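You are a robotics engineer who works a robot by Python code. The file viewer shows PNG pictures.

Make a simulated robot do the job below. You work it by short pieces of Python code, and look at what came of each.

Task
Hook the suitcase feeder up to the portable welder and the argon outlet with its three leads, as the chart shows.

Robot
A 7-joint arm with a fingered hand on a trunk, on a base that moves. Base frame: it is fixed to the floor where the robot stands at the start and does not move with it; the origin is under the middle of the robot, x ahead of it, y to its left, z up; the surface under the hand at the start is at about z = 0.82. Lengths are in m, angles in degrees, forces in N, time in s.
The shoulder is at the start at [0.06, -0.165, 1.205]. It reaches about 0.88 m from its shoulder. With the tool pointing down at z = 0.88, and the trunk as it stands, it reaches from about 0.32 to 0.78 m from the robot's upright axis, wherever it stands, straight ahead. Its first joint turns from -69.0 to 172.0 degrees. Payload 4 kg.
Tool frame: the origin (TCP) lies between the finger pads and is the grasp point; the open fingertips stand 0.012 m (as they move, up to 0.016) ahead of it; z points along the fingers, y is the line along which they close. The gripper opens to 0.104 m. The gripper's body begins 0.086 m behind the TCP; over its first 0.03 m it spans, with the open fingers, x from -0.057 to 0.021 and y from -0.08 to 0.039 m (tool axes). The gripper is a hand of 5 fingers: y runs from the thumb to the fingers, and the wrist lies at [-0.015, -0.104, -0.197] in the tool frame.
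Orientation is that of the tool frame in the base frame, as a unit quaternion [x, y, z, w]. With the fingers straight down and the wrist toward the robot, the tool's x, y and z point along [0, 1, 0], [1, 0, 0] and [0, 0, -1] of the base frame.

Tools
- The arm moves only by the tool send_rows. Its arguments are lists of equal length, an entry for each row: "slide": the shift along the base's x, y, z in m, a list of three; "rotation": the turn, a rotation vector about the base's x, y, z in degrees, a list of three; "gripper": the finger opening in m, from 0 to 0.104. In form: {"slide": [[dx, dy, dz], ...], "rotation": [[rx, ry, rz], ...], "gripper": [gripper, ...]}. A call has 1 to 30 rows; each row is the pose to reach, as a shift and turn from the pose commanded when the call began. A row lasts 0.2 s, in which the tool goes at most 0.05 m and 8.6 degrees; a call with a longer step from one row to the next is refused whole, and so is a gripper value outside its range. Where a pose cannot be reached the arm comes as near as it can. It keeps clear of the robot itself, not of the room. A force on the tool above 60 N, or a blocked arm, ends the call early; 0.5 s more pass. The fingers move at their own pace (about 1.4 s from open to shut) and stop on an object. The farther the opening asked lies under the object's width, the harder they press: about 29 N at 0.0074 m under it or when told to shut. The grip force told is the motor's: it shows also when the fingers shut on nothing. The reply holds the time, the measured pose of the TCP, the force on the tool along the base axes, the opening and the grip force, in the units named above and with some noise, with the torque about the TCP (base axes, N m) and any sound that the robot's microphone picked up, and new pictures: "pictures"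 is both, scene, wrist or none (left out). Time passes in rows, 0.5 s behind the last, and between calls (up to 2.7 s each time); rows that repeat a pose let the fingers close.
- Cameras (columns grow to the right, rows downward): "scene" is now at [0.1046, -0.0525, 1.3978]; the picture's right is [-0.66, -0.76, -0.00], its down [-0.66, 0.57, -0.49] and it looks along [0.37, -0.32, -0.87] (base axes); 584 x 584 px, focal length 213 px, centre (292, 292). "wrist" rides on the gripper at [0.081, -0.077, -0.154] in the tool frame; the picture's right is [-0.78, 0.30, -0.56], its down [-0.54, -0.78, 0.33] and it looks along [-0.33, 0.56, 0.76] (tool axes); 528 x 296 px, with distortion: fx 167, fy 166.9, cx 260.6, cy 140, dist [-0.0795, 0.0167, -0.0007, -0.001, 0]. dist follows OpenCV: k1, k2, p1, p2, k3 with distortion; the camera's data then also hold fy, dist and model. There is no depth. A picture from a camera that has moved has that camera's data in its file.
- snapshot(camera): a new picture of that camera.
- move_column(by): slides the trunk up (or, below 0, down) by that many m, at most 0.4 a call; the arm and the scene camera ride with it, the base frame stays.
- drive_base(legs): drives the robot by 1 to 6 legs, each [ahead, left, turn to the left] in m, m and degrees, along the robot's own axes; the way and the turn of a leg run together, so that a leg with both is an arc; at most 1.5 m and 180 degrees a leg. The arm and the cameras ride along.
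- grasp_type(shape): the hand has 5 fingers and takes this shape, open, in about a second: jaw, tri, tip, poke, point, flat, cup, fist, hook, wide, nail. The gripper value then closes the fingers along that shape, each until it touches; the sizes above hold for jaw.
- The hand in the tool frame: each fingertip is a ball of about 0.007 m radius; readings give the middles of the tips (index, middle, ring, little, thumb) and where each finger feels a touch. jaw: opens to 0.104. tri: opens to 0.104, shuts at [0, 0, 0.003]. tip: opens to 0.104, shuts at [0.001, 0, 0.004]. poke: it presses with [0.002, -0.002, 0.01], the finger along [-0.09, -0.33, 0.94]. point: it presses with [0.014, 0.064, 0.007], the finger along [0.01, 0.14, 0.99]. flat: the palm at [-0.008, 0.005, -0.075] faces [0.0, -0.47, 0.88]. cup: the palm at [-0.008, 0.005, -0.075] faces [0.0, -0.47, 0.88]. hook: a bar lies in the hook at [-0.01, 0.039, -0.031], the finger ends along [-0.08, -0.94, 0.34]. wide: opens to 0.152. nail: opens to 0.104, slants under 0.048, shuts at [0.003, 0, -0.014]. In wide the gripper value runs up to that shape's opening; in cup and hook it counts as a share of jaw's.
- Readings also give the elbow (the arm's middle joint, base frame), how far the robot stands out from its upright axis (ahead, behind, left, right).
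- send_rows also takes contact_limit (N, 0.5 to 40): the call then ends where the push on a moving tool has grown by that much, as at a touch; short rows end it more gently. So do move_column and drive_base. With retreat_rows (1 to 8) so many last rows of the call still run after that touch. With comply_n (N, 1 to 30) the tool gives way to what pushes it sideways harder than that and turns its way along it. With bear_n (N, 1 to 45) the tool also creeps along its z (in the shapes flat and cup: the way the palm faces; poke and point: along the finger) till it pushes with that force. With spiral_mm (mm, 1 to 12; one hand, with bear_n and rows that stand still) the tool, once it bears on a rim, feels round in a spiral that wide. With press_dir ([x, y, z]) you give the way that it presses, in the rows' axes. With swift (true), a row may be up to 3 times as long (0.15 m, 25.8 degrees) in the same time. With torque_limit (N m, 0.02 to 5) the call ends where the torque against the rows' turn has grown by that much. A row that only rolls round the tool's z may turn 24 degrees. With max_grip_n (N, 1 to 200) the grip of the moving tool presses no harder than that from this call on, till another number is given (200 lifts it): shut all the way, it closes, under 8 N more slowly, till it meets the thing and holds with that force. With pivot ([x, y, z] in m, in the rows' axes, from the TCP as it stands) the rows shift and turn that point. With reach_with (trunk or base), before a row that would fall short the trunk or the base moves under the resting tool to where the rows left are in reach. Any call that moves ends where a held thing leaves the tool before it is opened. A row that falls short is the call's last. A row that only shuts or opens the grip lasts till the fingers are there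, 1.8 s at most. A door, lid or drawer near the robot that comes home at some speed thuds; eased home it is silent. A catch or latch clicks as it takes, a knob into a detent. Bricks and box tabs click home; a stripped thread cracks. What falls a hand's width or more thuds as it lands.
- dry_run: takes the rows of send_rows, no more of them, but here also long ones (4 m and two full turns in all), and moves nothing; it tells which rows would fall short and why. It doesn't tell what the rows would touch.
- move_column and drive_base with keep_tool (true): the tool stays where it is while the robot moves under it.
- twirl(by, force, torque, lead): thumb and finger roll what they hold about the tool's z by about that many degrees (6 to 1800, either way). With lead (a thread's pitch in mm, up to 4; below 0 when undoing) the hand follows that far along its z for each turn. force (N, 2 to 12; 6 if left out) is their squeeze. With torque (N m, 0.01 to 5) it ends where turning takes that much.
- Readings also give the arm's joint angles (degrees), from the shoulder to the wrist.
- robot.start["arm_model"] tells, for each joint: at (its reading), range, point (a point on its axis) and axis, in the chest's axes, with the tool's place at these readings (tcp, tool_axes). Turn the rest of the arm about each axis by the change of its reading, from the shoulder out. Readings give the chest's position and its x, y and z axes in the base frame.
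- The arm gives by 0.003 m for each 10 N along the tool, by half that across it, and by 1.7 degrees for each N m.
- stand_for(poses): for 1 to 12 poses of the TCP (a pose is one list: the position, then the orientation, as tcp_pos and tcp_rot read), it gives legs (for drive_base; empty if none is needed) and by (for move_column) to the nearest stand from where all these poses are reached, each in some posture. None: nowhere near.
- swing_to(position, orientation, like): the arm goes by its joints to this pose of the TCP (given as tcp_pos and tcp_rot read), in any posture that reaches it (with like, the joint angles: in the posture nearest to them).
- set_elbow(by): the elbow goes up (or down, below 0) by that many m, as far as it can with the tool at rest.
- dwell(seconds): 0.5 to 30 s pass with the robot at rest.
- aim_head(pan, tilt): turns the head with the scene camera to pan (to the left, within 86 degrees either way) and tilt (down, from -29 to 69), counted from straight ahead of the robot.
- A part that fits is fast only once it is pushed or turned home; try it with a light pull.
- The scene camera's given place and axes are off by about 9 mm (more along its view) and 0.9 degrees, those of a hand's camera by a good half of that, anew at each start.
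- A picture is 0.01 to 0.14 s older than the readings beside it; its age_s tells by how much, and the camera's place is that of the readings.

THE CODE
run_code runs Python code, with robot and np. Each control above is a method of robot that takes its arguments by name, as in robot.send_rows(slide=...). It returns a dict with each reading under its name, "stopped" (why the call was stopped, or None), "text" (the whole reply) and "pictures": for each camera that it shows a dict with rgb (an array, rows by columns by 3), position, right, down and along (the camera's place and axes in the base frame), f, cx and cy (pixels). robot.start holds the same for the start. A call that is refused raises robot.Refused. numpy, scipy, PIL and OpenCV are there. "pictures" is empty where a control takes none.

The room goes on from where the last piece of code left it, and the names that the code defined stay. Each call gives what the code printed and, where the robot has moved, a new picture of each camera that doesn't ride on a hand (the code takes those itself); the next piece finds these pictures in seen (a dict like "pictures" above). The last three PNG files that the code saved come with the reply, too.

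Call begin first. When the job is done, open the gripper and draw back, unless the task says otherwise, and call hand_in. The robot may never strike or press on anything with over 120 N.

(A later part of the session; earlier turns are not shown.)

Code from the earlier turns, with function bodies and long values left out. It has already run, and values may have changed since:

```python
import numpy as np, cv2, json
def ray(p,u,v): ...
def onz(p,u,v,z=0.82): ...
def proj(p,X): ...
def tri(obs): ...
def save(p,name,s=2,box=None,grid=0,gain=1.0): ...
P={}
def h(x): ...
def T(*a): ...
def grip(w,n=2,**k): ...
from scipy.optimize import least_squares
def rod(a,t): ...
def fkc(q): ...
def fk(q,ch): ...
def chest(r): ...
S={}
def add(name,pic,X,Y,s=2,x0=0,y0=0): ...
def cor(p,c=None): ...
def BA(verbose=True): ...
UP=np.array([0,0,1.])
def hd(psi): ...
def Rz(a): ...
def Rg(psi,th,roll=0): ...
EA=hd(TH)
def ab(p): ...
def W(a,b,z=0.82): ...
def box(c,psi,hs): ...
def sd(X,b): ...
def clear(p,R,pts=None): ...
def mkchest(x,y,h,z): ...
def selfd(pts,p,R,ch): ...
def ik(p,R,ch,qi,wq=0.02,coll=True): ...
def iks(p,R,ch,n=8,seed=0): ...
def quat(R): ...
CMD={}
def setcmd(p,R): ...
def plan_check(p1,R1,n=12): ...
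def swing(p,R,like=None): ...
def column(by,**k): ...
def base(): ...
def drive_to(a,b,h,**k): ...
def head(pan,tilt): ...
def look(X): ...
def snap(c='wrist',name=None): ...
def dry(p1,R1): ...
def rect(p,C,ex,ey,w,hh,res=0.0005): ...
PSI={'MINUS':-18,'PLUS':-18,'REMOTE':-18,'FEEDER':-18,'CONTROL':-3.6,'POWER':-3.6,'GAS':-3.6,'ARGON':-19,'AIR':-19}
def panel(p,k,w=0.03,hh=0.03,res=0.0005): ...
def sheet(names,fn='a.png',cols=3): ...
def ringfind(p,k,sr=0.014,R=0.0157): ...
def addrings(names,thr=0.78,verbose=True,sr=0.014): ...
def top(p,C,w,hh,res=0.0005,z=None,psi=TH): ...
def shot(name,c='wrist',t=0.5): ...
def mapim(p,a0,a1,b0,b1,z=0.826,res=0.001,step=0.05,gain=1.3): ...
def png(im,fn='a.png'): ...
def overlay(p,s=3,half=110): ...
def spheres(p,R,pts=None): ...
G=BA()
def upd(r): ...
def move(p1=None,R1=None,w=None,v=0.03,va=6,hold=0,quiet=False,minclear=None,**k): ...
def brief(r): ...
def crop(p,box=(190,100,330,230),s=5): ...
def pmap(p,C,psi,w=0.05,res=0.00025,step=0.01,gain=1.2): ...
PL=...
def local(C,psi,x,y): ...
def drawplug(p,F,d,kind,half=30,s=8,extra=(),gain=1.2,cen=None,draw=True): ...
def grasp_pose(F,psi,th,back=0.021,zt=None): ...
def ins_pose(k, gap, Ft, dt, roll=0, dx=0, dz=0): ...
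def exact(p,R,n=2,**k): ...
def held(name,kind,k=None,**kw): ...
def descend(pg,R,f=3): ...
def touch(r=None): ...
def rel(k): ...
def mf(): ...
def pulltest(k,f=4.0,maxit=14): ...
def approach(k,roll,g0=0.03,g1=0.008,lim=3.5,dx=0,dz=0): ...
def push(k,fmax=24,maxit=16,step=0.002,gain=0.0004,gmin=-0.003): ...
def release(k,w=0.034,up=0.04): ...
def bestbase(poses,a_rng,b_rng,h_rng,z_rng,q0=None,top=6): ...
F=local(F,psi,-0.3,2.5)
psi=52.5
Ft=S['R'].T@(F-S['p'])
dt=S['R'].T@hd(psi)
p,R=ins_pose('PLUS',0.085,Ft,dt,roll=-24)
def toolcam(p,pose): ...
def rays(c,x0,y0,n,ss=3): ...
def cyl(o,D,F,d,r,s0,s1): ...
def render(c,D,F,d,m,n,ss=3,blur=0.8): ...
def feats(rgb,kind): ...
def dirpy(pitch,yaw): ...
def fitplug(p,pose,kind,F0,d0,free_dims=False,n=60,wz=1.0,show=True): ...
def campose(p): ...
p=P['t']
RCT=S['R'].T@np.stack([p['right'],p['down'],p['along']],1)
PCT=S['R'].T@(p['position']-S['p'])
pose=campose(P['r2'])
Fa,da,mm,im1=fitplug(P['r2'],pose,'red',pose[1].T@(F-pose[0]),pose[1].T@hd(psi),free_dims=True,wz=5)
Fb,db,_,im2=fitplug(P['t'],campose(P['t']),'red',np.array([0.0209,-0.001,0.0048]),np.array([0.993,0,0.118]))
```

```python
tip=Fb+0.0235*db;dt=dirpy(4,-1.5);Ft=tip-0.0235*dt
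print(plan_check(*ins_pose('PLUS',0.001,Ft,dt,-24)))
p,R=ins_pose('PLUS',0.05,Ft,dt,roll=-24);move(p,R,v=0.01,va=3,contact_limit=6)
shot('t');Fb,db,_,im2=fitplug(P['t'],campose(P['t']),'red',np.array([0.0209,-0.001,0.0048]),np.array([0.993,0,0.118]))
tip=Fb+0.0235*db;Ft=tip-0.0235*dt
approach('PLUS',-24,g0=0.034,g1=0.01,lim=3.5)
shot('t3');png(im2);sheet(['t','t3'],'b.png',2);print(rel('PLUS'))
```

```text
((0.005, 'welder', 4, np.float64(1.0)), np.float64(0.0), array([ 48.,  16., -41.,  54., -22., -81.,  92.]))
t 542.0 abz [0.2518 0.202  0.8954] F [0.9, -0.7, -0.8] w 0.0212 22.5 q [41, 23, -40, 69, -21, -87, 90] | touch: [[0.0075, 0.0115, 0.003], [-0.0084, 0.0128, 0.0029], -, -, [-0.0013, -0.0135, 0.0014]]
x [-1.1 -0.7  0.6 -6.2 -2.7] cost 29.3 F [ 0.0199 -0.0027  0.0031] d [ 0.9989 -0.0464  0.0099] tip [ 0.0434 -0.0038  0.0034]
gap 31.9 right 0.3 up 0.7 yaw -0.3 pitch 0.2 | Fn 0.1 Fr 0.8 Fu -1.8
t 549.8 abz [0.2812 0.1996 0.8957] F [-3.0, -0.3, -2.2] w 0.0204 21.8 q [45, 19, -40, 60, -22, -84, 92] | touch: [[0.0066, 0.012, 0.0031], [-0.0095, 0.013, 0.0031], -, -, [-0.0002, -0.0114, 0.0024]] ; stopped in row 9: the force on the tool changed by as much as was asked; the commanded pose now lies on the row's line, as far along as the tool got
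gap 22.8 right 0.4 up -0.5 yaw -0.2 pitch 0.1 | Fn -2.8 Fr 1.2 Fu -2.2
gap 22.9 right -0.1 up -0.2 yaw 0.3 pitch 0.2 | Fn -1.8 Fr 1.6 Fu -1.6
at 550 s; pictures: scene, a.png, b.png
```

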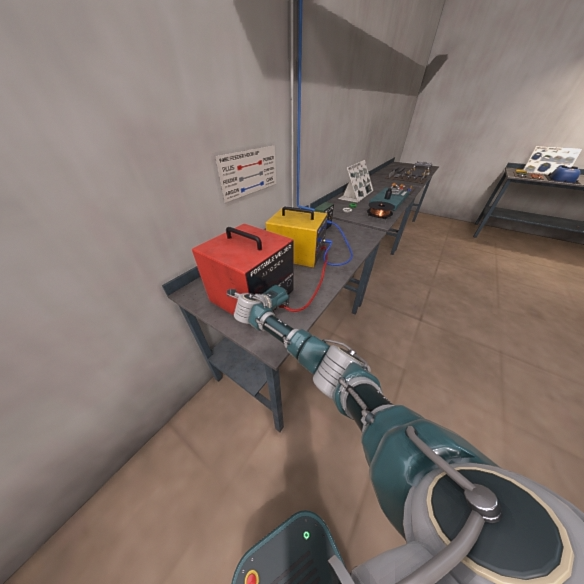

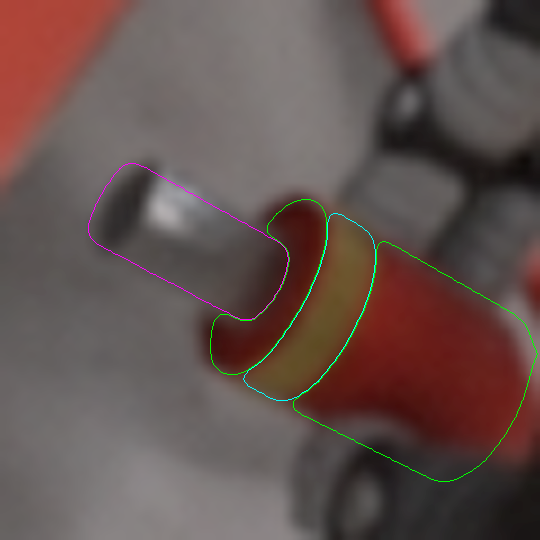

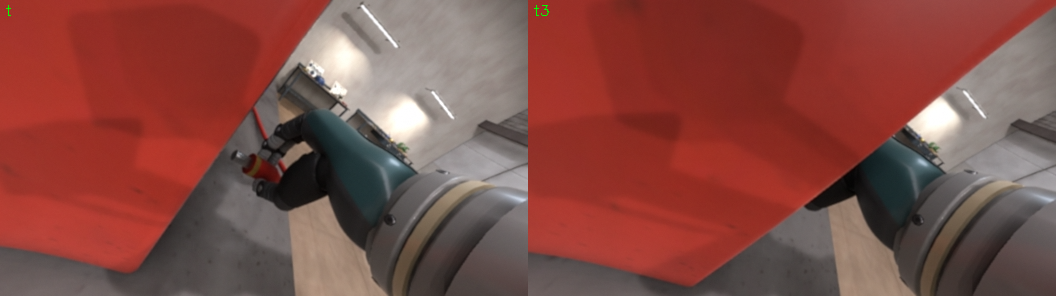

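```python
def spiral(k,mm=6,f=8,rows=10):
    n=hd(PSI[k])
    r=upd(robot.send_rows(slide=[[0,0,0]]*rows,rotation=[[0,0,0]]*rows,gripper=[CMD['w']]*rows,bear_n=f,spiral_mm=mm,press_dir=n.tolist()));brief(r);print(rel(k));return r
spiral('PLUS')
```

```text
t 565.3 abz [0.2858 0.1983 0.8948] F [-5.1, 2.8, -2.4] w 0.0196 22.0 q [47, 17, -40, 56, -23, -83, 88] | mean force: [-4.51, 2.37, -2.5] ; touch: [[0.0076, 0.0107, 0.0033], [-0.009, 0.0134, 0.0028], -, -, [-0.0009, -0.0125, 0.0025]] ; the tool went since the first touch: [0.0047, -0.0024, 0.0] ; stopped in row 10: it sank and bears again, or is held from two sides; the commanded pose is now the measured one
gap 18.3 right 1.9 up -2.6 yaw -0.2 pitch -3.2 | Fn -5.7 Fr -1.1 Fu -2.4
at 565 s; pictures: scene
```

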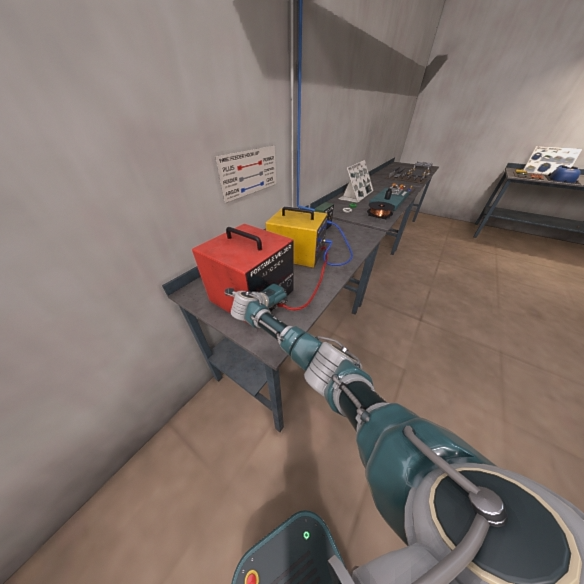

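```python
push('PLUS',fmax=11,maxit=10)
def lever():
    Tq=np.mean([upd(robot.dwell(seconds=0.5))['wrist_torque'] for i in range(3)],0);f=np.array(S['r']['mean force'])
    print('tool F',S['R'].T@f,'T',S['R'].T@Tq,'lever',S['R'].T@np.cross(f,Tq)/(f@f))
lever()
```

```text
gap 17.7 right 2.8 up -3.3 yaw -0.2 pitch -3.1  [-7.8 -1.6 -0.8] w 0.02 []
   gap 17.3 right 3.1 up -3.8 yaw -0.3 pitch -3.2  [-9.4 -0.9 -0.9] w 0.02 []
   gap 16.1 right 2.8 up -4.0 yaw -0.5 pitch -3.4  [-12.8  -1.   -0.2] w 0.02 []
['touch: [[0.008, 0.0109, 0.0027], [-0.01, 0.0123, 0.0032], -, -, [-0.0009, -0.0135, 0.0024]]']
tool F [-14.3685  -0.9608   0.0055] T [ 0.0019  0.0054 -0.056 ] lever [ 0.0003 -0.0039 -0.0004]
at 571 s; pictures: scene
```

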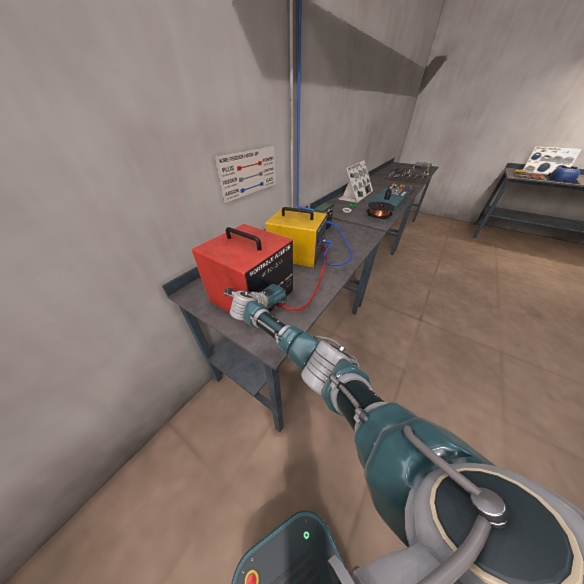

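```python
k='PLUS';n=hd(PSI[k]);rt=hd(PSI[k]-90)
def st(k):
    n=hd(PSI[k]);rt=hd(PSI[k]-90);F=np.array(S['r']['mean force']) if 'mean force' in S['r'] else mf()
    print('  ',rel(k).split('|')[0],np.round([F@n,F@rt,F[2]],1),[l for l in S['r']['text'].split('\n') if l.startswith('heard')]);return F
def nudge(k,a=0,r=0,u=0,R=None):
    n=hd(PSI[k]);rt=hd(PSI[k]-90)
    move(S['p']+1e-3*(a*n+r*rt+u*UP),R,v=0.0015,hold=3,quiet=True);return st(k)
for i in range(4):
    F=nudge(k,-2)
    if F@n>-3.5: break
for a,r_,u in [(0,3,0),(0,-3,0),(0,-3,0),(0,3,0),(0,0,3),(0,0,-3),(0,0,-3),(0,0,3)]:
    print(r_,u,end='');nudge(k,a,r_,u)
```

```text
gap 15.5 right 2.8 up -5.1 yaw -0.3 pitch -3.3  [-11.6  -0.6  -0.7] []
   gap 17.4 right 1.9 up -4.4 yaw -0.2 pitch -3.2  [-9.  -1.  -2.1] []
   gap 17.9 right 1.7 up -4.5 yaw -0.1 pitch -3.1  [-6.6 -1.1 -2. ] []
   gap 17.5 right 0.3 up -3.7 yaw 0.2 pitch -3.0  [-2.6 -0.7 -2.8] []
3 0   gap 17.4 right 2.2 up -4.7 yaw 0.3 pitch -3.0  [-2.1 -3.4 -0.6] []
-3 0OFF by [-0.002  -0.0036  0.0011]
   gap 18.2 right 3.4 up -3.7 yaw 0.1 pitch -3.1  [-3.  -1.1 -1.4] []
-3 0   gap 18.8 right 0.5 up -4.3 yaw -0.1 pitch -3.1  [-2.9  1.  -1.5] []
3 0   gap 17.8 right 1.3 up -4.0 yaw -0.1 pitch -3.1  [-2.8 -0.5 -0.5] []
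0 3   gap 17.9 right 1.6 up -2.1 yaw 0.2 pitch -3.1  [-1.9 -0.  -2.5] []
0 -3   gap 17.0 right 2.1 up -3.7 yaw 0.1 pitch -3.0  [-1.9  0.3 -1.3] []
0 -3   gap 19.0 right 0.5 up -4.7 yaw 0.1 pitch -2.9  [-2.1  0.2  1. ] []
0 3   gap 19.7 right 1.3 up -3.2 yaw 0.2 pitch -3.1  [-0.4  0.9 -1.8] []
at 585 s; pictures: scene
```

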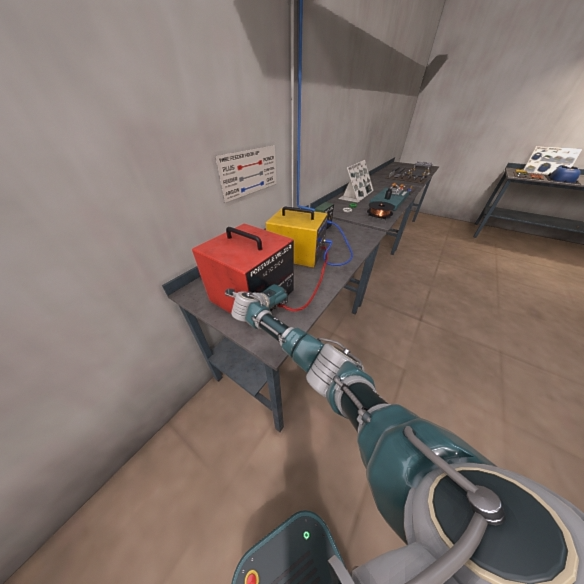

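```python
def rock(k,rots,f=10,tipx=0.02):
    # rots: list of (yaw about up, pitch nose-up, roll) in degrees from the present pose
    n=hd(PSI[k]);rt=hd(PSI[k]-90);piv=S['R']@(Ft+tipx*dt)
    rows=[(y*UP+p_*rt+r_*n).tolist() for y,p_,r_ in rots]
    r=upd(robot.send_rows(slide=[[0,0,0]]*len(rows),rotation=rows,gripper=[CMD['w']]*len(rows),bear_n=f,press_dir=n.tolist(),pivot=piv.tolist()))
    if r['stopped']: print(r['stopped'])
    return st(k)
move(w=0.008,hold=2,max_grip_n=27,quiet=True)
rock(k,[(0,0,0)]*4)
for y,p_ in [(-2,0),(-2,0),(-2,0)]:
    rock(k,[(y*t,p_*t,0) for t in (.33,.66,1,1,1,1)])
print(touch())
```

```text
gap 17.2 right 4.0 up -3.3 yaw -0.4 pitch -3.4  [-5.9  0.4 -0.7] []
   gap 16.7 right 2.4 up -4.9 yaw -2.4 pitch -3.4  [-10.6   1.2  -1.4] []
   gap 16.5 right 1.5 up -6.0 yaw -4.2 pitch -3.3  [-9.5  0.6 -1.5] []
   gap 16.7 right 1.4 up -3.6 yaw -6.1 pitch -3.4  [-9.5  0.7 -1.7] []
['touch: [[0.0077, 0.0121, 0.003], [-0.0084, 0.0134, 0.0028], -, -, [-0.0003, -0.0126, 0.0018]]']
at 591 s; pictures: scene
```

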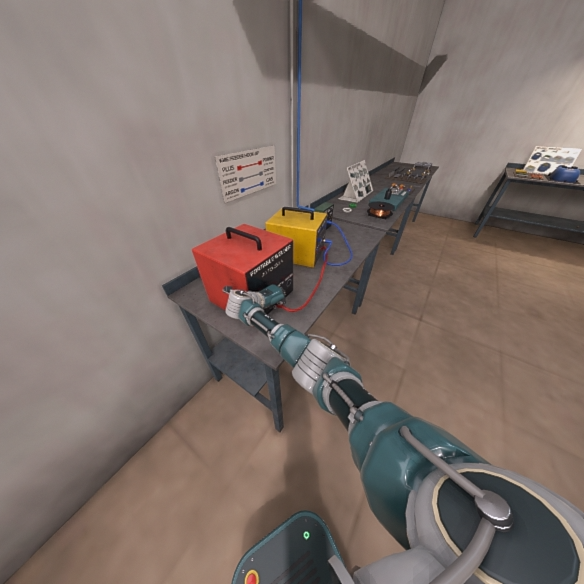

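```python
for i in range(6):
    F=nudge(k,-2.5)
p,R=ins_pose('PLUS',0.055,Ft,dt,roll=-24);move(p,R,v=0.008,va=3,contact_limit=6)
shot('t');Fb,db,_,im2=fitplug(P['t'],campose(P['t']),'red',np.array([0.0209,-0.001,0.0048]),np.array([0.993,0,0.118]))
png(im2);print(touch())
```

```text
gap 17.8 right 0.4 up -5.5 yaw -5.8 pitch -3.3  [-6.8  0.4 -1.5] []
OFF by [ 0.0036 -0.0006  0.0018]
   gap 16.7 right -0.2 up -3.6 yaw -5.6 pitch -3.1  [-3.7  0.2 -1.6] []
   gap 17.7 right -1.2 up -4.5 yaw -5.5 pitch -3.1  [-0.1  0.8 -2. ] []
   gap 22.0 right -0.4 up -4.5 yaw -6.1 pitch -2.9  [ 0.1  0.8 -1.4] []
   gap 23.3 right -1.4 up -3.6 yaw -6.1 pitch -2.9  [ 0.1  1.  -0.9] []
   gap 26.4 right -2.0 up -3.9 yaw -6.1 pitch -2.9  [ 0.1  1.  -1.3] []
t 600.0 abz [0.2492 0.1978 0.8967] F [0.3, -0.6, -1.2] w 0.0202 26.4 q [39, 23, -37, 70, -23, -86, 89] | touch: [[0.008, 0.0117, 0.0034], [-0.0097, 0.0135, 0.0045], -, -, [-0.0018, -0.0118, 0.0019]]
x [-0.4 -0.7  0.3  8.2 11.7] cost 89.0 F [0.0195 0.0024 0.0078] d [0.9459 0.2027 0.2533] tip [0.0417 0.0072 0.0138]
['touch: [[0.0082, 0.0119, 0.0026], [-0.0096, 0.0129, 0.0041], -, -, [-0.0006, -0.0121, 0.0019]]']
at 600 s; pictures: scene, a.png
```

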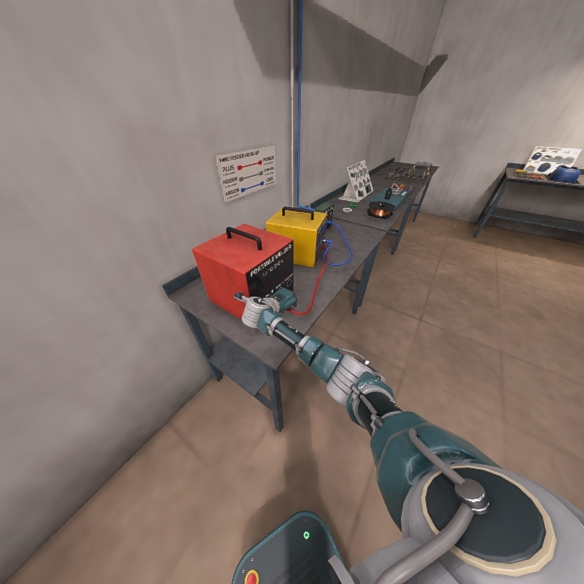

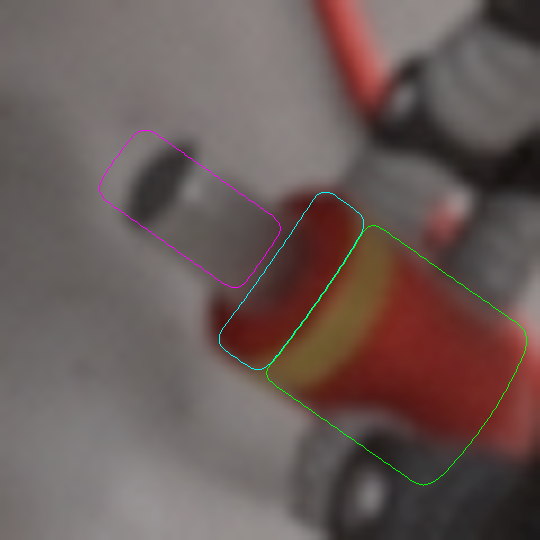

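```python
ims=[]
for F0,d0 in [(np.array([0.016,-0.002,0.002]),dirpy(-3,-3)),(np.array([0.018,-0.002,-0.001]),dirpy(-12,-5))]:
    Fb,db,_,im2=fitplug(P['t'],campose(P['t']),'red',F0,d0*1.0);ims.append(im2)
png(np.hstack(ims))
```

```text
x [ 2.6  0.6  0.9 -1.8 -0.6] cost 78.0 F [ 0.0185 -0.0007  0.0022] d [ 0.9965 -0.0109 -0.0831] tip [ 0.042  -0.001   0.0003]
x [ 0.6 -0.4  1.   6.1 -0.8] cost 64.3 F [ 0.0189 -0.001   0.0018] d [ 0.9946 -0.0132 -0.1026] tip [ 0.0423 -0.0013 -0.0006]
at 600 s; pictures: a.png
```

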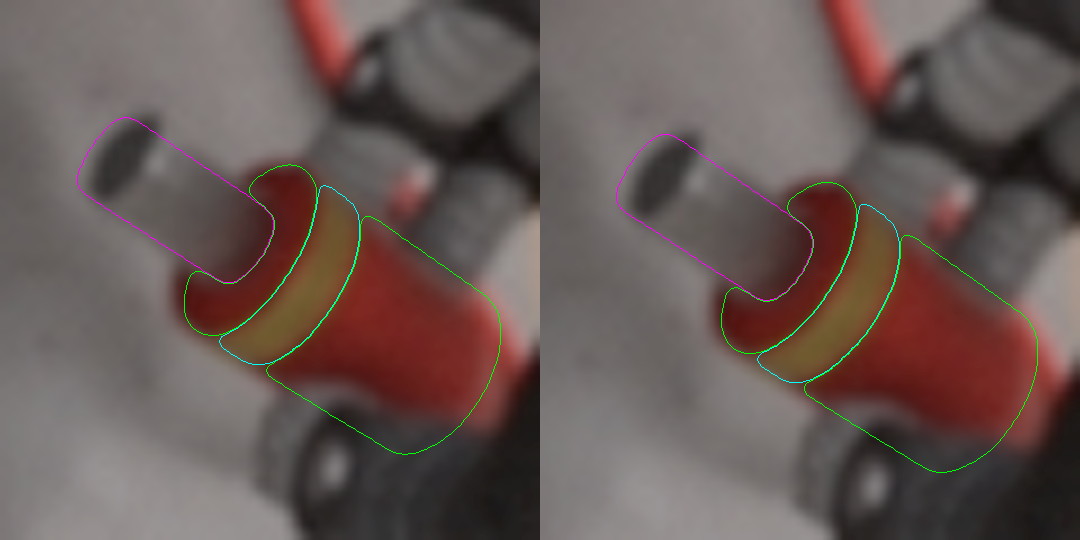

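```python
move(W(0.22,0.19,0.88),Rg(0,3,-8),v=0.012,va=4,minclear=0.005)
drive_to(-0.22,0.62,-45,keep_tool=True)
move(W(0.215,0.18,0.855),Rg(15,0),v=0.012,va=4,minclear=0.005)
move(W(0.215,0.18,0.833),Rg(15,0),v=0.003,contact_limit=4)
move(w=0.04,hold=3)
move(S['p']+0.035*UP+0.008*hd(15-90),Rg(15,10),v=0.012,quiet=True)
shot('r3');C=W(0.215,0.18,0.8325)
png(pmap(P['r3'],C,15));sheet(['r3'],'b.png',1)
```

```text
t 602.3 abz [0.2188 0.1897 0.8805] F [0.6, -0.5, -1.2] w 0.0202 27.2 q [33, 34, -29, 79, 3, -74, 67] | touch: [[0.0083, 0.0113, 0.0026], [-0.0095, 0.0138, 0.0038], -, -, [-0.0005, -0.0127, 0.002]]
t 606.5 abz [0.2172 0.1883 0.8806] F [-0.7, -0.4, -0.7] w 0.0193 26.8 q [27, 26, -37, 98, -8, -93, 77] | touch: [[0.0079, 0.0118, 0.0026], [-0.009, 0.0138, 0.0042], -, -, [-0.002, -0.0118, 0.0022]]
base [-0.2186  0.6223] -45.4
t 608.7 abz [0.2158 0.1818 0.8517] F [-0.8, -0.3, -0.2] w 0.0193 26.8 q [27, 30, -35, 95, 7, -82, 62] | touch: [[0.0077, 0.0118, 0.0032], [-0.01, 0.012, 0.0046], -, -, [0.0017, -0.0125, 0.0034]]
OFF by [0.0005 0.001  0.0046]
t 610.4 abz [0.2152 0.1811 0.8376] F [0.5, 0.2, 1.4] w 0.0194 26.9 q [26, 30, -36, 93, 6, -80, 63] | touch: [[0.0076, 0.0118, 0.0032], [-0.0075, 0.0118, 0.0024], -, -, [0.0002, -0.013, 0.003]]
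t 612.1 abz [0.2146 0.1801 0.8359] F [0.0, 0.3, 1.1] w 0.0391 0.0 q [26, 30, -36, 93, 6, -80, 63] | mean force: [0.14, 0.31, 0.65]
at 614 s; pictures: scene, a.png, b.png
```

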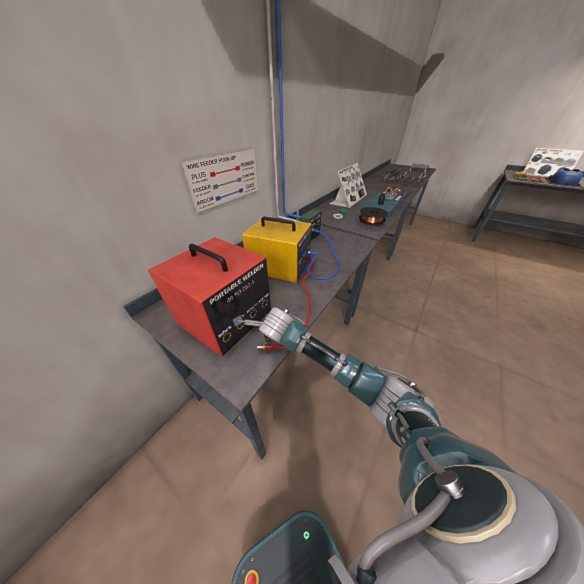

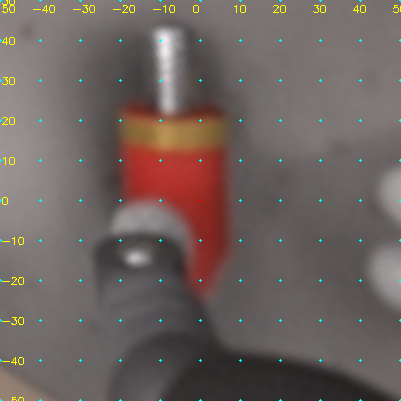

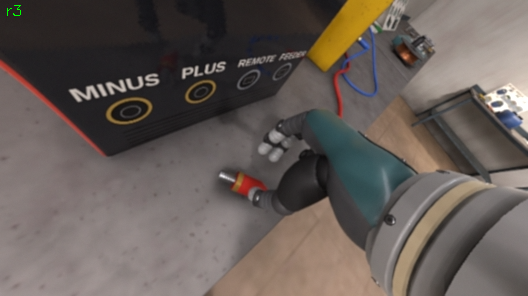

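```python
PL['red']['pin']=0.022
F=local(C,15,-6.7,21.5);psi=16
R=Rg(psi,32,-5);A=F-0.021*hd(psi);zt=0.8362;pg=A-R[:,2]*((zt-A[2])/-R[2,2])
move(pg+0.025*UP,R,w=0.042,minclear=0.008,quiet=True)
descend(pg,R)
move(w=0.010,hold=3,max_grip_n=22)
Ft=S['R'].T@(F-S['p']);dt=S['R'].T@hd(psi);print(Ft,dt)
F0=Ft.copy();d0=dt.copy();F0[1]=-0.001;d0[1]=0
shot('t');ims=[fitplug(P['t'],campose(P['t']),'red',F0,d0)[3]]
move(S['p']+0.012*UP,v=0.006)
for i in range(2):
    shot('t',t=3);ims.append(fitplug(P['t'],campose(P['t']),'red',F0,d0)[3]);print(touch(),S['r']['width'])
png(np.hstack(ims))
```

```text
t 618.5 abz [0.2106 0.1842 0.8365] F [-0.2, -0.2, 0.2] w 0.0408 0.1 q [8, 36, -21, 98, 15, -44, 69] | stopped in row 5: the force on the tool changed by as much as was asked; the commanded pose now lies on the row's line, as far along as the tool got
t 620.0 abz [0.21   0.1846 0.8357] F [0.3, -0.1, 0.6] w 0.0207 15.6 q [8, 36, -21, 98, 15, -43, 69] | mean force: [0.24, 0.11, 0.51] ; touch: [[0.0079, 0.01, 0.0035], [-0.0082, 0.012, 0.0019], -, -, [0.0009, -0.0133, 0.0034]]
[0.0178 0.     0.015 ] [ 0.8464 -0.0011  0.5325]
x [ 0.6 -0.8  0.5  0.3 -2.3] cost 28.4 F [ 0.0182 -0.0026  0.0159] d [ 0.8431 -0.0398  0.5362] tip [ 0.0368 -0.0035  0.0277]
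t 621.4 abz [0.211  0.1869 0.8457] F [-0.1, -0.2, -0.5] w 0.0201 22.3 q [8, 36, -21, 100, 15, -46, 70] | touch: [[0.0081, 0.0126, 0.0041], [-0.0073, 0.0121, 0.0027], -, -, [-0.0004, -0.0124, 0.0032]]
x [ 0.6 -0.6  0.2  1.2 -3. ] cost 30.9 F [ 0.018  -0.0027  0.0159] d [ 0.8336 -0.0528  0.5499] tip [ 0.0363 -0.0039  0.028 ]
['touch: [[0.0079, 0.0124, 0.0038], [-0.0086, 0.0131, 0.0013], -, -, [0.0, -0.0118, 0.003]]'] 0.0194
x [ 0.3 -0.8  0.2  1.  -1.6] cost 31.4 F [ 0.0178 -0.0024  0.0156] d [ 0.8368 -0.0281  0.5468] tip [ 0.0362 -0.003   0.0277]
['touch: [[0.0076, 0.0118, 0.004], [-0.009, 0.0123, 0.0026], -, -, [-0.0006, -0.0121, 0.0032]]'] 0.0199
at 627 s; pictures: scene, a.png
```

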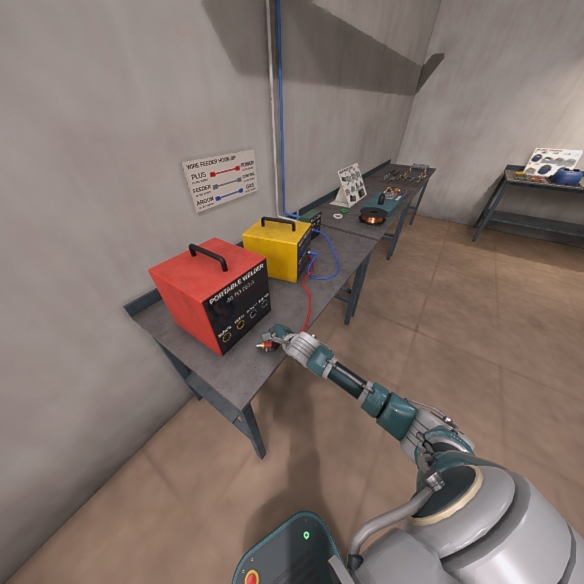

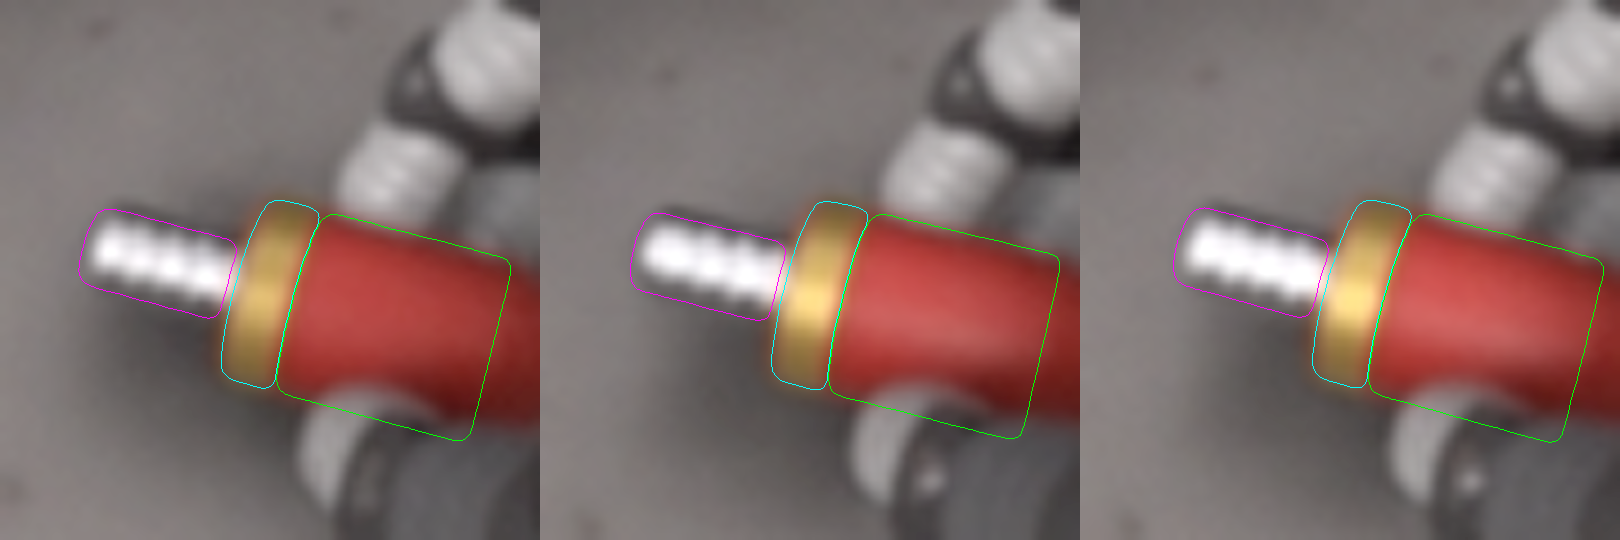

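```python
Ft=np.array([0.0178,-0.0024,0.0156]);dt=dirpy(33,-1.6)
p,R=ins_pose('PLUS',0.07,Ft,dt);move(p,R,v=0.012,va=4,minclear=0.008)
def refit(kind,k=None,name='t'):
    global Ft,dt
    shot(name);F_,d_,_,im=fitplug(P[name],campose(P[name]),kind,F0,d0)
    Ft,dt=F_,d_
    if k: print(rel(k),ringfind(P[name],k,sr=0.006))
    return im
ims=[refit('red','PLUS')]
p,R=ins_pose('PLUS',0.032,Ft,dt);move(p,R,v=0.008,contact_limit=5);exact(p,R)
ims.append(refit('red','PLUS'));png(np.hstack(ims));png(held('t','red','PLUS',half=50,s=8),'b.png')
```

```text
t 629.9 abz [0.2287 0.1993 0.8993] F [0.0, -0.9, -0.5] w 0.0182 22.0 q [12, 14, -17, 106, -18, -80, 93] | touch: [[0.008, 0.0117, 0.0035], [-0.0074, 0.014, 0.0031], -, -, [-0.002, -0.0115, 0.0028]]
x [-0.2 -0.8  0.3  0.1 -7.5] cost 23.2 F [ 0.0175 -0.0045  0.0152] d [ 0.8382 -0.1309  0.5294] tip [ 0.0359 -0.0074  0.0268]
gap 72.2 right -1.3 up 1.7 yaw 5.5 pitch 0.7 | Fn 0.4 Fr 0.5 Fu -2.1 (array([191.7718, 152.9476]), 0.9480648040771484, np.float64(-0.001322194993495937), np.float64(0.0019032556563615757))
t 632.4 abz [0.2688 0.1988 0.8984] F [0.6, 0.2, -1.2] w 0.0194 21.5 q [21, 12, -23, 96, -20, -84, 102] | touch: [[0.0078, 0.012, 0.0036], [-0.0081, 0.0116, 0.0015], -, -, [0.0009, -0.012, 0.0034]]
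x [ 1.6 -0.2  0.3 -0.9 -4.1] cost 27.5 F [ 0.0193 -0.0029  0.0159] d [ 0.8522 -0.0719  0.5183] tip [ 0.038  -0.0045  0.0273]
gap 30.3 right 1.3 up 0.0 yaw -3.8 pitch 1.0 | Fn 1.0 Fr 1.1 Fu -0.8 (array([219.1878, 162.8625]), 0.7418512105941772, np.float64(9.195978194475457e-05), np.float64(0.0016530987769365277))
at 634 s; pictures: scene, a.png, b.png
```

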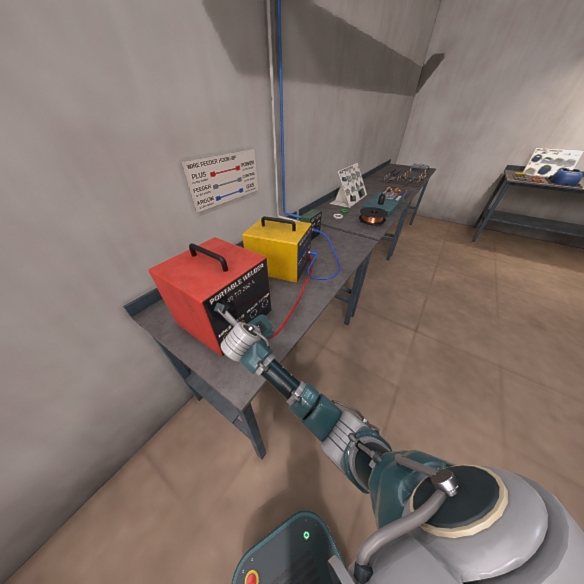

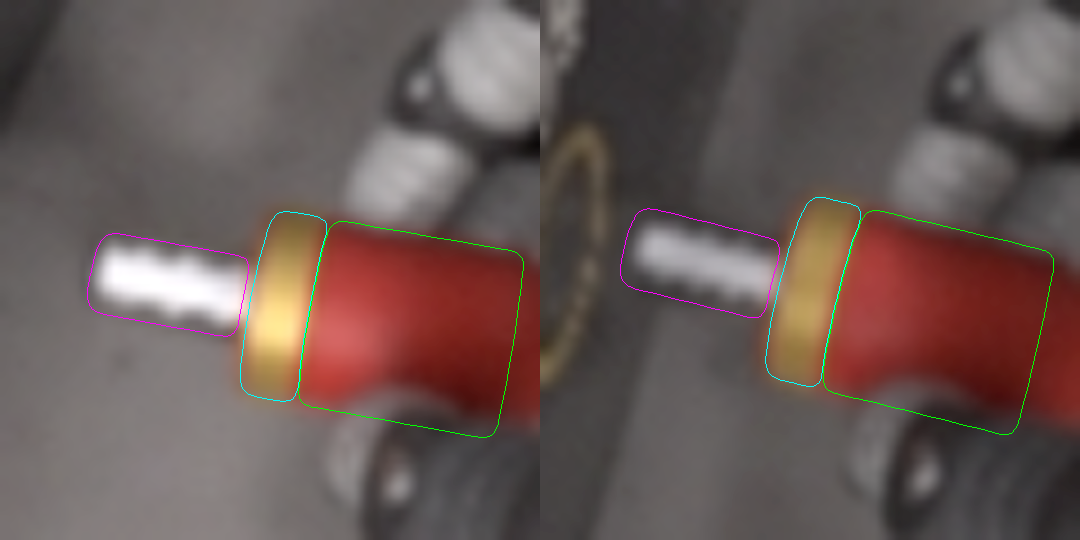

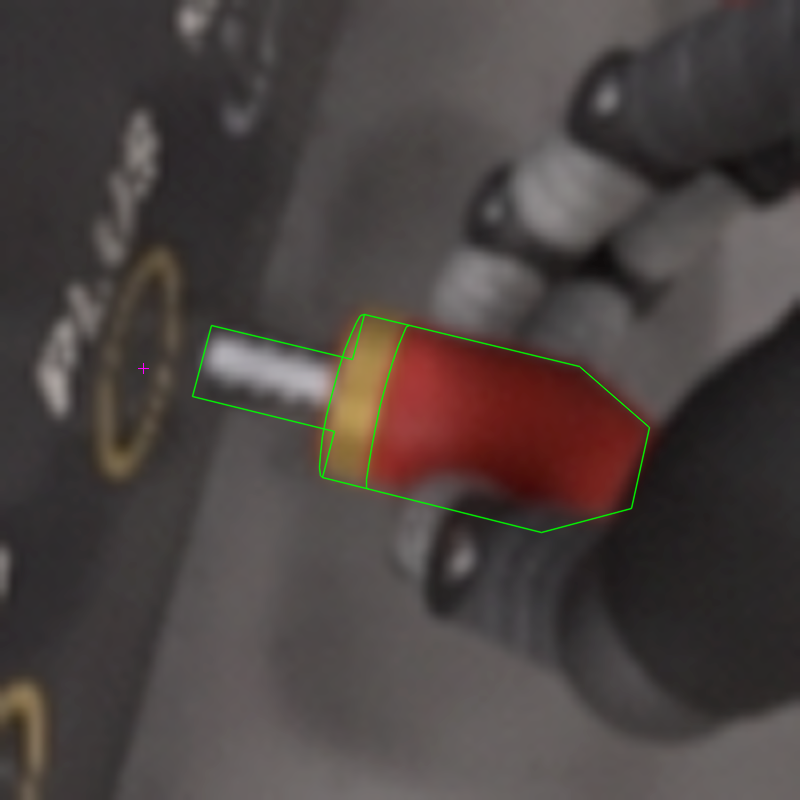

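```python
k='PLUS'
p,R=ins_pose(k,0.027,Ft,dt);exact(p,R,v=0.003)
ims=[refit('red',k)]
p,R=ins_pose(k,0.025,Ft,dt);move(p,R,v=0.002,hold=1,quiet=True);print(rel(k))
p,R=ins_pose(k,0.010,Ft,dt);r=move(p,R,v=0.0015,contact_limit=4);print(rel(k))
ims.append(refit('red',k));png(np.hstack(ims));png(held('t','red','PLUS',half=40,s=10,draw=False),'b.png')
```

```text
x [ 0.9 -0.8  0.3 -0.5 -3.7] cost 23.6 F [ 0.0186 -0.0032  0.0156] d [ 0.849  -0.065   0.5244] tip [ 0.0373 -0.0047  0.0272]
gap 28.8 right -1.0 up -0.3 yaw -0.6 pitch -0.5 | Fn 0.8 Fr -0.2 Fu -1.0 (array([220.9848, 161.159 ]), 0.7304016351699829, np.float64(-0.00031947426497935805), np.float64(0.000596223734319206))
gap 25.1 right 0.6 up 1.2 yaw 0.2 pitch 0.2 | Fn 0.0 Fr 1.0 Fu -0.9
t 639.7 abz [0.2881 0.2018 0.8992] F [-3.6, -0.6, -0.2] w 0.0191 21.8 q [23, 12, -23, 94, -18, -82, 98] | touch: [[0.0078, 0.0112, 0.0037], [-0.0081, 0.0129, 0.0026], -, -, [-0.0013, -0.0116, 0.0027]] ; stopped in row 11: the force on the tool changed by as much as was asked; the commanded pose now lies on the row's line, as far along as the tool got
gap 11.8 right -1.1 up 0.8 yaw 0.0 pitch 0.1 | Fn -3.2 Fr 1.7 Fu -0.2
x [ 0.2 -1.   0.3  0.3 -3.5] cost 31.6 F [ 0.0179 -0.0033  0.0155] d [ 0.8422 -0.061   0.5357] tip [ 0.0364 -0.0047  0.0273]
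gap 12.5 right -1.4 up 0.6 yaw -0.2 pitch -0.7 | Fn -2.1 Fr 1.6 Fu -2.2 None
at 640 s; pictures: scene, a.png, b.png
```

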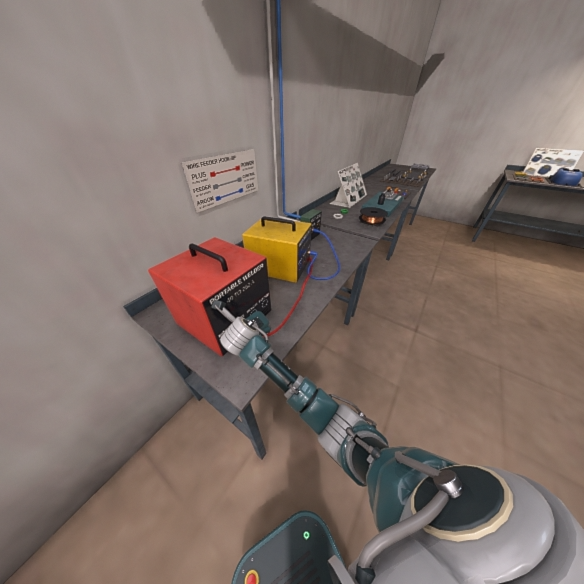

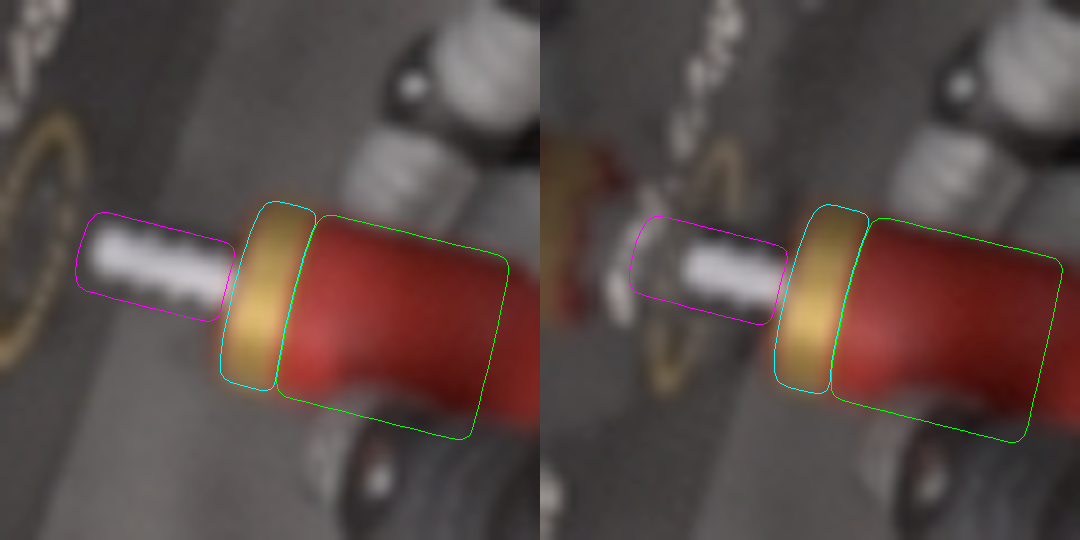

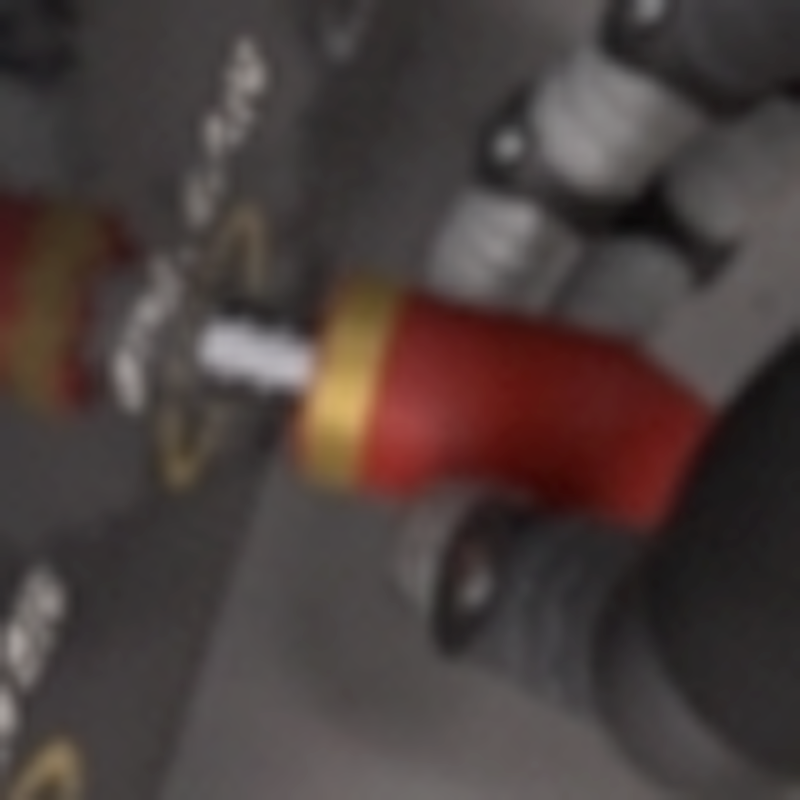

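```python
push(k,fmax=10,maxit=6)
move(w=0.008,hold=2,max_grip_n=27,quiet=True)
ims=[refit('red',k)]
push(k,fmax=22,maxit=8,gmin=-0.002)
ims.append(refit('red',k));png(np.hstack(ims));print(clear(S['p'],S['R']))
```

```text
gap 12.8 right 1.2 up 0.3 yaw -0.5 pitch -1.1  [-4.   0.9 -0.7] w 0.0191 []
   gap 12.2 right 0.7 up -0.9 yaw -0.6 pitch -1.2  [-5.3 -0.1 -0.2] w 0.0187 []
   gap 8.5 right -0.6 up -1.8 yaw -0.5 pitch -1.1  [-4.1  0.6 -0.2] w 0.0187 []
   gap 8.4 right -0.1 up -0.3 yaw -0.5 pitch -1.1  [-4.5 -0.4 -0.2] w 0.0187 []
   gap 7.1 right 0.1 up -1.0 yaw -0.6 pitch -1.2  [-7.3 -0.6  0.2] w 0.0192 []
   gap 5.9 right 0.1 up -1.1 yaw -0.6 pitch -1.2  [-10.3  -0.8  -0.2] w 0.0192 []
['touch: [[0.0076, 0.0102, 0.004], [-0.0088, 0.0121, 0.0022], -, -, [-0.0008, -0.0133, 0.003]]']
x [-1.  -1.8  0.5 -3.5 -5.2] cost 35.8 F [ 0.0175 -0.0046  0.0139] d [ 0.8741 -0.0912  0.4771] tip [ 0.0367 -0.0066  0.0244]
gap 6.4 right -1.3 up 0.1 yaw 1.2 pitch 2.6 | Fn -10.0 Fr -1.5 Fu 0.9 None
   gap 4.7 right -0.9 up 1.2 yaw 1.1 pitch 2.5  [-13.8  -1.8   0.2] w 0.0181 []
   gap 4.4 right -1.3 up 1.0 yaw 1.0 pitch 2.5  [-15.1  -0.2   0.4] w 0.0181 []
   gap -0.3 right -1.4 up -0.4 yaw 1.0 pitch 2.6  [-12.4   0.5  -0.1] w 0.0181 []
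   gap -0.3 right -1.1 up 1.4 yaw 1.0 pitch 2.6  [-12.4   0.1   0.4] w 0.0181 ['heard: snap']
['touch: [[0.0066, 0.0112, 0.0038], [-0.0099, 0.0124, 0.0016], -, -, [-0.0013, -0.0124, 0.003]]']
x [ 0.4 -2.   0.  -6.8 -6.1] cost 349.0 F [ 0.0192 -0.0053  0.013 ] d [ 0.8981 -0.1063  0.4268] tip [ 0.039  -0.0076  0.0224]
gap -1.3 right -1.6 up 3.1 yaw 1.9 pitch 5.8 | Fn -12.6 Fr -0.8 Fu 1.3 None
(0.008, 'welder', 0)
at 655 s; pictures: scene, a.png
```

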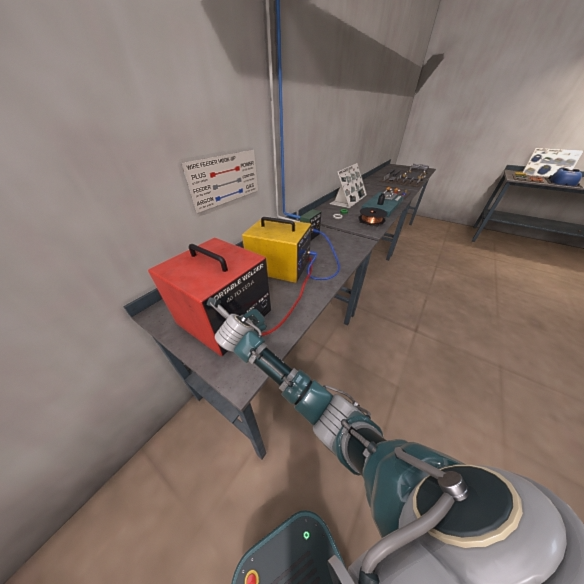

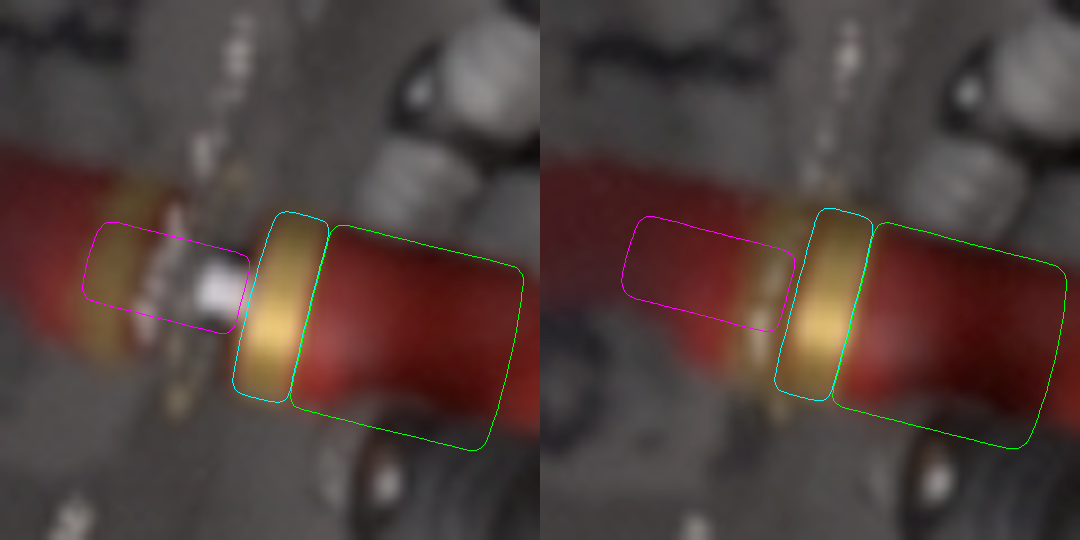

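```python
pulltest(k);release(k,w=0.042)
move(S['p']+0.07*UP-0.04*EA,minclear=0.005,quiet=True)
shot('t');n=hd(PSI[k]);png(drawplug(P['t'],G[k]-0.001*n,n,'red',s=10))
move(W(0.2,0.15,1.1),Rg(0,35),minclear=0.01,quiet=True)
column(0.1)
drive_to(-0.22,-0.3,-22)
P['t2']=look(W(0.4,-0.3));shot('t3')
png(mapim(P['t2'],0.05,0.82,-0.8,0.35,res=0.001),'b.png');sheet(['t','t3'],'c.png',2)
```

```text
gap -1.4 right -1.7 up 3.1 yaw 1.9 pitch 5.8 | Fn -11.4 Fr -0.3 Fu 0.8 [-12.1   0.2   0.4]
   gap -1.0 right -1.7 up 3.0 yaw 1.9 pitch 5.9 | Fn -9.0 Fr 0.4 Fu 0.1 [-8.8  1.2  0.4]
   gap -0.8 right -1.8 up 3.1 yaw 2.0 pitch 5.9 | Fn -5.9 Fr 0.9 Fu -0.8 [-6.2  0.7 -1.4]
   gap -0.3 right -3.0 up 2.2 yaw 2.5 pitch 6.1 | Fn -1.3 Fr -0.8 Fu 0.6 [-2.2 -0.7  0.6]
   gap -0.2 right -3.4 up 2.2 yaw 2.5 pitch 6.1 | Fn 2.3 Fr 0.1 Fu -0.6 [ 2.   0.3 -0.3]
   gap 0.0 right -3.4 up 2.2 yaw 2.4 pitch 6.1 | Fn 4.0 Fr -0.3 Fu -1.0 [ 3.8  0.7 -0.8]
   gap 0.4 right -3.7 up 1.4 yaw 2.4 pitch 6.2 | Fn 5.9 Fr 1.2 Fu -0.4 [ 6.2  0.9 -0.4]
gap 0.3 right -3.4 up 1.4 yaw 2.3 pitch 6.1 | Fn 4.7 Fr 0.1 Fu -0.3
t 665.4 abz [0.3006 0.2005 0.8977] F [0.0, -0.3, -0.6] w 0.0427 0.0 q [26, 13, -27, 90, -16, -82, 102] | mean force: [0.41, 0.06, -0.09]
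t 667.7 abz [0.2668 0.2028 0.9309] F [0.1, 0.0, -0.1] w 0.0427 0.0 q [24, 15, -25, 101, -15, -89, 98] | 
OFF by [-0.0034 -0.0021  0.0017]
t 679.4 abz [ 0.3881 -0.5364  1.1989] F [0.3, -0.4, 0.1] w 0.0427 0.2 q [28, 31, -4, 119, 22, -95, 72] | 
base [-0.1983 -0.2909] -19.3
at 681 s; pictures: scene, a.png, b.png, c.png
```

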